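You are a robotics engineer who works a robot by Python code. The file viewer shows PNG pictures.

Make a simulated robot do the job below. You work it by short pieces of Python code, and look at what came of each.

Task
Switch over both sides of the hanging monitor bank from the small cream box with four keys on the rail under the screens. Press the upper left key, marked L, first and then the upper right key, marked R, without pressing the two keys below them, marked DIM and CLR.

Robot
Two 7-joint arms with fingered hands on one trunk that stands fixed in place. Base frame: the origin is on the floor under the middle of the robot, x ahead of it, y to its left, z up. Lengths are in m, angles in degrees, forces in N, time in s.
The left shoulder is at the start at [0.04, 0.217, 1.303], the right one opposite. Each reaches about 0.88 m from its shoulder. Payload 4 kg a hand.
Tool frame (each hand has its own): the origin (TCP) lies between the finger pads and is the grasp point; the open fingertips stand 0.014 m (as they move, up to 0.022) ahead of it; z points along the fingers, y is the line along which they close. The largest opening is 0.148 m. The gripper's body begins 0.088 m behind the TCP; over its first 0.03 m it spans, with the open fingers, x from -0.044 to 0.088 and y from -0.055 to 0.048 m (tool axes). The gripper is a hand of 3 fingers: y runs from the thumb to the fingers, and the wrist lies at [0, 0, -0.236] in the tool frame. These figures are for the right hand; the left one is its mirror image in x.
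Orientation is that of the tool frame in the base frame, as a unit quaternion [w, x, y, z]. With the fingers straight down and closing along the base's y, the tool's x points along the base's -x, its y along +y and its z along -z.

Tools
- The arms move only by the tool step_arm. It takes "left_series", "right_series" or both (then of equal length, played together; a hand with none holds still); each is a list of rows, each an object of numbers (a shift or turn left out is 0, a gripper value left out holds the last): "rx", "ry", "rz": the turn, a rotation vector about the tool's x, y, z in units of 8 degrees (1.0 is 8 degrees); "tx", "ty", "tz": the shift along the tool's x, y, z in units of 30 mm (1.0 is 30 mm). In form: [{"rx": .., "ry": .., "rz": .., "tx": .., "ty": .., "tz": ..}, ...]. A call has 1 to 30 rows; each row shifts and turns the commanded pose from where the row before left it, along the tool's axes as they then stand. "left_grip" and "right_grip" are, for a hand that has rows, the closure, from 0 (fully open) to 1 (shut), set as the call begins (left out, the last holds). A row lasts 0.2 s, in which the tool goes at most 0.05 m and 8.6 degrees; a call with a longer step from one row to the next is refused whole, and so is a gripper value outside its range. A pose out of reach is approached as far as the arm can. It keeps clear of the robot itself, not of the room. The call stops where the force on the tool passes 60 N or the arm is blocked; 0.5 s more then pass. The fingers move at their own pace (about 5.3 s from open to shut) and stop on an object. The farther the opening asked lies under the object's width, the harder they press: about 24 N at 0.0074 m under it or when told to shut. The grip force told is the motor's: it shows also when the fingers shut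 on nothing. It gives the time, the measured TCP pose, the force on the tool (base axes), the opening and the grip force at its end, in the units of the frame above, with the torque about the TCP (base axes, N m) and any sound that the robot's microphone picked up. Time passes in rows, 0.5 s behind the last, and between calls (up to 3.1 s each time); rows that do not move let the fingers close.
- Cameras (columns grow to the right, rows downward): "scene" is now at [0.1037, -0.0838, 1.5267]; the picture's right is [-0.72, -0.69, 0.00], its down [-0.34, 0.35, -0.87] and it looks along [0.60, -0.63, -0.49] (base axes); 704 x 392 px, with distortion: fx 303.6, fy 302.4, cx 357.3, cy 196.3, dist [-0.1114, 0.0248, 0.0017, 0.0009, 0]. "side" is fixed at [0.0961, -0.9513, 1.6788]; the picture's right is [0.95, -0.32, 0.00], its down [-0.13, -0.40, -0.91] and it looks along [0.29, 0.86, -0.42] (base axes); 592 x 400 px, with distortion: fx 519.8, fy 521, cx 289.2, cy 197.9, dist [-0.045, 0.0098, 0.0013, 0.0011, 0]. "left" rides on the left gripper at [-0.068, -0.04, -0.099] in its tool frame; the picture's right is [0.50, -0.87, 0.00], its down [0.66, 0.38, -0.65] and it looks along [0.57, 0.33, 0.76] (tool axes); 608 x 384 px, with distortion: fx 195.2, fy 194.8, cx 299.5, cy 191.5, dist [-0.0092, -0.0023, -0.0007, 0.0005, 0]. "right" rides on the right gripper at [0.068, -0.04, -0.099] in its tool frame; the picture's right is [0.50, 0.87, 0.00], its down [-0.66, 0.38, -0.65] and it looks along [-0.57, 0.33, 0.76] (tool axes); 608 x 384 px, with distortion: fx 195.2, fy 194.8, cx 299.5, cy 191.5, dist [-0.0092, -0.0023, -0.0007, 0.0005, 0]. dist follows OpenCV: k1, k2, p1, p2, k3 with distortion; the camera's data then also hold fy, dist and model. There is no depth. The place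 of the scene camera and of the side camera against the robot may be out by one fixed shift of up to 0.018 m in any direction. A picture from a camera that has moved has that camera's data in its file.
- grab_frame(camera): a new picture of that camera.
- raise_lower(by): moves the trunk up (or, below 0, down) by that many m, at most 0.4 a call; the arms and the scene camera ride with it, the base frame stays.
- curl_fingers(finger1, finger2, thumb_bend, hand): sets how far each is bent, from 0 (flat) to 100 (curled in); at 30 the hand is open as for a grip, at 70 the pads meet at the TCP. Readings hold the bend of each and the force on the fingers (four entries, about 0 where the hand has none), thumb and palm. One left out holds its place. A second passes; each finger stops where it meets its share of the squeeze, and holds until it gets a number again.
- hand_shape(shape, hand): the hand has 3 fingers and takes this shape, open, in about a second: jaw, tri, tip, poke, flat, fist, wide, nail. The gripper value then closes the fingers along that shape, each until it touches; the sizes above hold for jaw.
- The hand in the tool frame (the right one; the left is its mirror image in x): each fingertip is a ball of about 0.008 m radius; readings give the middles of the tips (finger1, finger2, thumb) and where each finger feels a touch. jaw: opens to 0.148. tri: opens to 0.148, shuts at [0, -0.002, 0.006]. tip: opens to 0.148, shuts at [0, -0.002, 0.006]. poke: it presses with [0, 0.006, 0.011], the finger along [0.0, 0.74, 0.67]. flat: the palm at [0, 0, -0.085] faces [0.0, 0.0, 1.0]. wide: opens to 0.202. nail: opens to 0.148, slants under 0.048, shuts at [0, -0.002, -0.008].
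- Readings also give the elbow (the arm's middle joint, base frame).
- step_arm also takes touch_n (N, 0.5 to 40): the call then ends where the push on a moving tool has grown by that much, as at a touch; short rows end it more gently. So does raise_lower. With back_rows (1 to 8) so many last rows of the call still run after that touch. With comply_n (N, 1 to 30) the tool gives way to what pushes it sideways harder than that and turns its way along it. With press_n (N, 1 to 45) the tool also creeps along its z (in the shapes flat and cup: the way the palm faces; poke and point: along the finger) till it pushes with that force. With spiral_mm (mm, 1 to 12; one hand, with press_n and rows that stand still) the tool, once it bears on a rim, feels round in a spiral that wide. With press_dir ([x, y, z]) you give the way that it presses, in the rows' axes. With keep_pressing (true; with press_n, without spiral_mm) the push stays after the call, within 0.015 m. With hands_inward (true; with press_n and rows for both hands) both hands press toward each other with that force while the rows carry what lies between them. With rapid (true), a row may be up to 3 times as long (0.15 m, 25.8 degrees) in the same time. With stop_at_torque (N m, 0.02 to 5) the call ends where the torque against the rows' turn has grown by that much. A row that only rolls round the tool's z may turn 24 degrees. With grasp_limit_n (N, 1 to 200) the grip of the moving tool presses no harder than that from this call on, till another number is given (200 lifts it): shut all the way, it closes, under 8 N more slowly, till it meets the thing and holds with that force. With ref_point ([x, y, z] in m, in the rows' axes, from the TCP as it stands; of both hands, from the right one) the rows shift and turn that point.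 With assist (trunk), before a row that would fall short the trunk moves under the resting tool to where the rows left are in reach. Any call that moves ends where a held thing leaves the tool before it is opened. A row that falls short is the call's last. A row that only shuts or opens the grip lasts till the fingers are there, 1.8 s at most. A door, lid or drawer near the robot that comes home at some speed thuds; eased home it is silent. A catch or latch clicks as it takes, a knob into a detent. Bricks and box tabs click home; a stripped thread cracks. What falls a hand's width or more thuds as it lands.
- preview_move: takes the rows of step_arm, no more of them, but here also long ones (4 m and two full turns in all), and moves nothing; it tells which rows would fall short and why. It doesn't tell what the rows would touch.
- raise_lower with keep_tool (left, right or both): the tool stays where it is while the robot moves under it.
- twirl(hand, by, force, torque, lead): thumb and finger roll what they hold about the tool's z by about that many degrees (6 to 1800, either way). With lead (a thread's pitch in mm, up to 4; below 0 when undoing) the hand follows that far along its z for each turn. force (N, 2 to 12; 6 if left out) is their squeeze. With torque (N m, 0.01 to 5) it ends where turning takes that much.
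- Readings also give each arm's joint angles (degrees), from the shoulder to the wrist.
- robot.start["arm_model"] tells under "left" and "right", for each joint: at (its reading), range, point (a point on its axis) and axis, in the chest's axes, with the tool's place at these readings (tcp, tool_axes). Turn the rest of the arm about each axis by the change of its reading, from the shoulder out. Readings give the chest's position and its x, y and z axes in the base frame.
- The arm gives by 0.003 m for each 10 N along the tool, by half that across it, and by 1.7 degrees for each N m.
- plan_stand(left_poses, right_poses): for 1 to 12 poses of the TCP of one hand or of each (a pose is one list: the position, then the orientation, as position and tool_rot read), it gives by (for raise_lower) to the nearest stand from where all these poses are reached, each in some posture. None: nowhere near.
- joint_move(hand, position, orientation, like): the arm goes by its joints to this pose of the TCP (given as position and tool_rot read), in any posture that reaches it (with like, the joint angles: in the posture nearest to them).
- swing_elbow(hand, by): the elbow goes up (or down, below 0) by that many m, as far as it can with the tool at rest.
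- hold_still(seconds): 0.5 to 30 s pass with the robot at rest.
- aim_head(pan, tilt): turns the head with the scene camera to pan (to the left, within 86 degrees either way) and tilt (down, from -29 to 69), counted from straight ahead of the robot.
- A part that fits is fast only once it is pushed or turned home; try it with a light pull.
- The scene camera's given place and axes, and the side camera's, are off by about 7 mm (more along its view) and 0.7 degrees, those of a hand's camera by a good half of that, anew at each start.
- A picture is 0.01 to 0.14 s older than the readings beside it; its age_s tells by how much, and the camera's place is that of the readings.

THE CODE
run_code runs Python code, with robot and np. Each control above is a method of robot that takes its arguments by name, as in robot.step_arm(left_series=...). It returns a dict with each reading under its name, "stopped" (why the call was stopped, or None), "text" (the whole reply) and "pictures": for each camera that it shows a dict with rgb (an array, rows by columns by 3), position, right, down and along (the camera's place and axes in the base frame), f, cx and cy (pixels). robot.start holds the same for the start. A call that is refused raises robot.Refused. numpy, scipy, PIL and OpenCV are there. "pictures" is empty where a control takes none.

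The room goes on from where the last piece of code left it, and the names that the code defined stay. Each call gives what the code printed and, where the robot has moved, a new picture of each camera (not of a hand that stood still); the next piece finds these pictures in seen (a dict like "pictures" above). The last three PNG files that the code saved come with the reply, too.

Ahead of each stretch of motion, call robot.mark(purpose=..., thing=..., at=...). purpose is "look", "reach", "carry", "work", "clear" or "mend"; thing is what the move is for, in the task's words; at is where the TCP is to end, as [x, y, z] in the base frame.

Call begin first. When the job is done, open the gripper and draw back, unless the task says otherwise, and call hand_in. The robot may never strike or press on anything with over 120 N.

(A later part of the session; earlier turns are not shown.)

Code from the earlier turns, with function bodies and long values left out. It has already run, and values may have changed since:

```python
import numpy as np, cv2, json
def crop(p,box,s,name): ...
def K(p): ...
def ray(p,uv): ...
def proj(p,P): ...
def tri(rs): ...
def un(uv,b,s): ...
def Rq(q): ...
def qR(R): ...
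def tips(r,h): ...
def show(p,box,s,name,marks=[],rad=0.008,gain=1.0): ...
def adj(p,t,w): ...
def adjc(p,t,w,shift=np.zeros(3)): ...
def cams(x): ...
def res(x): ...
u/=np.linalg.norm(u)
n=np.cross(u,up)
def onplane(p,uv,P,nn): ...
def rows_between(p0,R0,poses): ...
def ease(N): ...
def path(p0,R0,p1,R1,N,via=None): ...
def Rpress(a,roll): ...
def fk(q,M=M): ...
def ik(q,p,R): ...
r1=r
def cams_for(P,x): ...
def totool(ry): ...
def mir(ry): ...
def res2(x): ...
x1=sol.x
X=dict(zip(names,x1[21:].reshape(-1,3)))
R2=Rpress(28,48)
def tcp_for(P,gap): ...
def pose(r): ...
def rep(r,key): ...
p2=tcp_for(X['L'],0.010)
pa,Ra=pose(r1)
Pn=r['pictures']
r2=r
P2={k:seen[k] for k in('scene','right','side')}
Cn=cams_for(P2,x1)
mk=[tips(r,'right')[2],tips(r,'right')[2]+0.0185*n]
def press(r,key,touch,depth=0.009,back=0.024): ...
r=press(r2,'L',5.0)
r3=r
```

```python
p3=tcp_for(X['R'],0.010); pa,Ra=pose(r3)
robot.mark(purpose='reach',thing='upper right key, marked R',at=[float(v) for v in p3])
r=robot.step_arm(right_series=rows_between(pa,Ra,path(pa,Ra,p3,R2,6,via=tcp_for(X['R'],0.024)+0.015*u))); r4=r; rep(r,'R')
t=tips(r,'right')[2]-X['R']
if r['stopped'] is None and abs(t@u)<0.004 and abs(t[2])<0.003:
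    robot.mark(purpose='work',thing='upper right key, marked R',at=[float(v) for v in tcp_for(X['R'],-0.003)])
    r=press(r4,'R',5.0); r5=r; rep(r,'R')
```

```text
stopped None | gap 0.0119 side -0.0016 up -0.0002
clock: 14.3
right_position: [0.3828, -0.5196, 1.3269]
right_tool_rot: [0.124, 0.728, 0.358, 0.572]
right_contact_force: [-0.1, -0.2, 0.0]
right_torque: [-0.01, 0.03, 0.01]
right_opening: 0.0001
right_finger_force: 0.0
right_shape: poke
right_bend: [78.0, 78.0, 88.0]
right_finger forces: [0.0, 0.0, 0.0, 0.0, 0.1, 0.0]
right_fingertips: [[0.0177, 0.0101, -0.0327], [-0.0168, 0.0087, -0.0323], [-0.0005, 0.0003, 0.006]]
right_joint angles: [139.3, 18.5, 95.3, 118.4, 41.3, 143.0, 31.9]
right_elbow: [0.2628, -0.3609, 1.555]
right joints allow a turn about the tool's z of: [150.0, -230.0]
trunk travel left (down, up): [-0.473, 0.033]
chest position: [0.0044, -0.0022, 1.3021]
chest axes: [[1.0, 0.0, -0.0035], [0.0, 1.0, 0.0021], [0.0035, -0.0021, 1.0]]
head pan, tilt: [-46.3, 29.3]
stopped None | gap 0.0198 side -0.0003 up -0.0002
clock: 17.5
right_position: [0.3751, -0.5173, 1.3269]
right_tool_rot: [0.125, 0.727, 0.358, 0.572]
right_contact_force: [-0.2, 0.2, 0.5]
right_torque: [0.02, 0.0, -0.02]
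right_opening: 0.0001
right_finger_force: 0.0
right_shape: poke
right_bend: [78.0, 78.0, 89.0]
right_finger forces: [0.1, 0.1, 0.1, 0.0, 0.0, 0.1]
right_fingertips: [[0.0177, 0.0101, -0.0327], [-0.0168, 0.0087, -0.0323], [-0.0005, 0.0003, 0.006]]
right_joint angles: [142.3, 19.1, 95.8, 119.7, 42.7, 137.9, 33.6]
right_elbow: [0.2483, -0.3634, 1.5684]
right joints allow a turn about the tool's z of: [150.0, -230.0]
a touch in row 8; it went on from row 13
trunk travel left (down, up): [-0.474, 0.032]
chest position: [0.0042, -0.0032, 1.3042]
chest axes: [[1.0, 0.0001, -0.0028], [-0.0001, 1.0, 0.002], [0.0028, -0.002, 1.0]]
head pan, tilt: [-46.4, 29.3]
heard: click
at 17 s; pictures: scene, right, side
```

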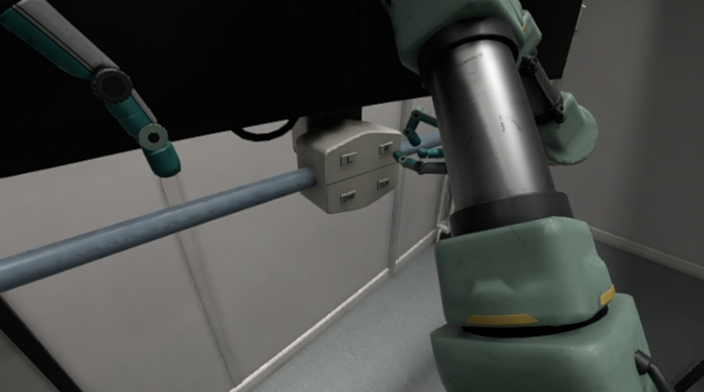

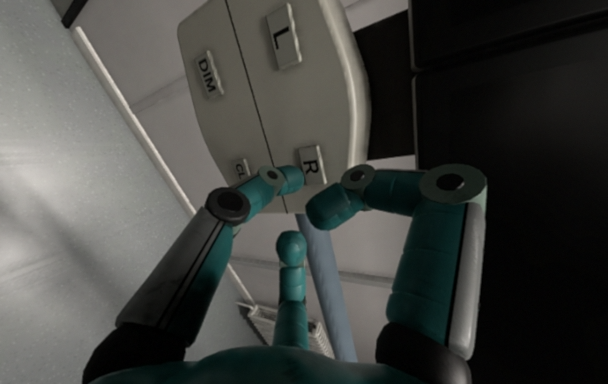

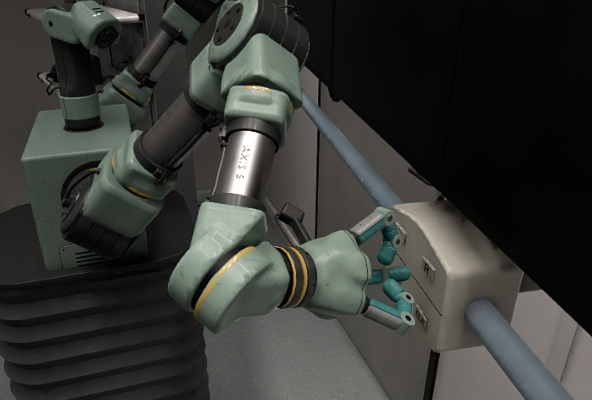

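```python
p4=tcp_for(X['R'],0.135); pa,Ra=pose(r5)
rows=rows_between(pa,Ra,path(pa,Ra,p4,R2,6))
pv=robot.preview_move(right_series=rows); print(pv['text'])
if 'every row is in reach' in pv['text']:
    robot.mark(purpose='clear',thing='small cream box with four keys',at=[float(v) for v in p4])
    r=robot.step_arm(right_series=rows); rep(r,'R')
    r=robot.hand_shape(shape='jaw',hand='right'); rep(r,'R'); print(((X['R']-tips(r,'right'))@n).round(3))
```

```text
every row is in reach
right fingertips at the last pose, as now bent (base frame): [[0.233, -0.507, 1.356], [0.231, -0.529, 1.33], [0.264, -0.502, 1.325]]
stopped None | gap 0.1367 side -0.0008 up -0.0002
clock: 19.2
right_position: [0.2591, -0.5027, 1.3269]
right_tool_rot: [0.122, 0.726, 0.36, 0.573]
right_contact_force: [-0.2, 0.1, 0.2]
right_torque: [0.02, 0.01, 0.0]
right_opening: 0.0001
right_finger_force: 0.1
right_shape: poke
right_bend: [78.0, 78.0, 89.0]
right_finger forces: [0.1, 0.1, 0.0, 0.1, 0.1, 0.0]
right_fingertips: [[0.0177, 0.0101, -0.0327], [-0.0168, 0.0087, -0.0323], [-0.0005, 0.0003, 0.006]]
right_joint angles: [159.6, 24.8, 82.5, 126.4, 26.7, 130.7, 25.9]
right_elbow: [0.1478, -0.3972, 1.6054]
right joints allow a turn about the tool's z of: [170.0, -210.0]
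trunk travel left (down, up): [-0.474, 0.032]
chest position: [0.0039, -0.0032, 1.3042]
chest axes: [[1.0, 0.0, -0.0027], [0.0, 1.0, 0.002], [0.0027, -0.002, 1.0]]
head pan, tilt: [-46.3, 29.3]
stopped None | gap 0.1742 side 0.0530 up -0.0482
clock: 20.1
right_position: [0.2591, -0.5026, 1.327]
right_tool_rot: [0.121, 0.726, 0.361, 0.572]
right_contact_force: [-0.6, 0.5, -0.3]
right_torque: [0.0, 0.02, 0.01]
right_opening: 0.1464
right_finger_force: 0.0
right_shape: jaw
right_bend: [31.0, 31.0, 31.0]
right_finger forces: [0.0, 0.1, 0.0, 0.0, 0.0, 0.0]
right_fingertips: [[0.0702, 0.0401, 0.0058], [-0.0697, 0.04, 0.0064], [-0.0003, -0.0809, 0.0072]]
right_joint angles: [159.6, 24.8, 82.5, 126.4, 26.7, 130.7, 25.9]
right_elbow: [0.1484, -0.3997, 1.6063]
trunk travel left (down, up): [-0.474, 0.032]
chest position: [0.0041, -0.0032, 1.3042]
chest axes: [[1.0, 0.0, -0.0028], [0.0, 1.0, 0.002], [0.0028, -0.002, 1.0]]
head pan, tilt: [-46.3, 29.3]
[0.126 0.125 0.182]
at 20 s; pictures: scene, right, side
```

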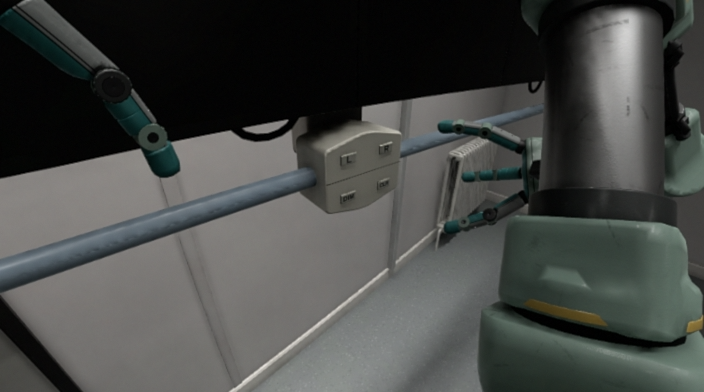

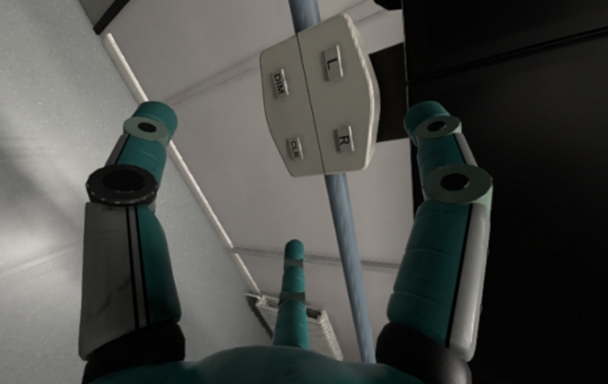

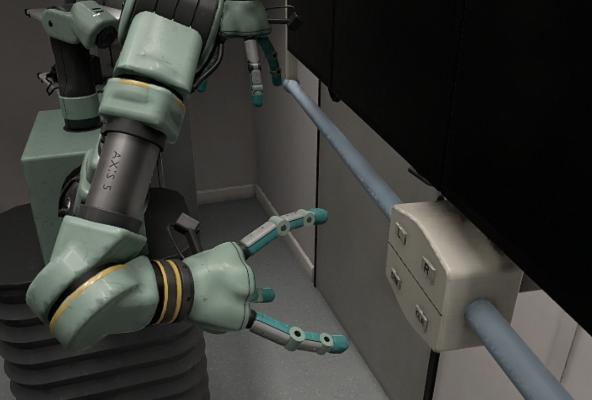

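Request:
hand_in()

```text
Handed in.
```

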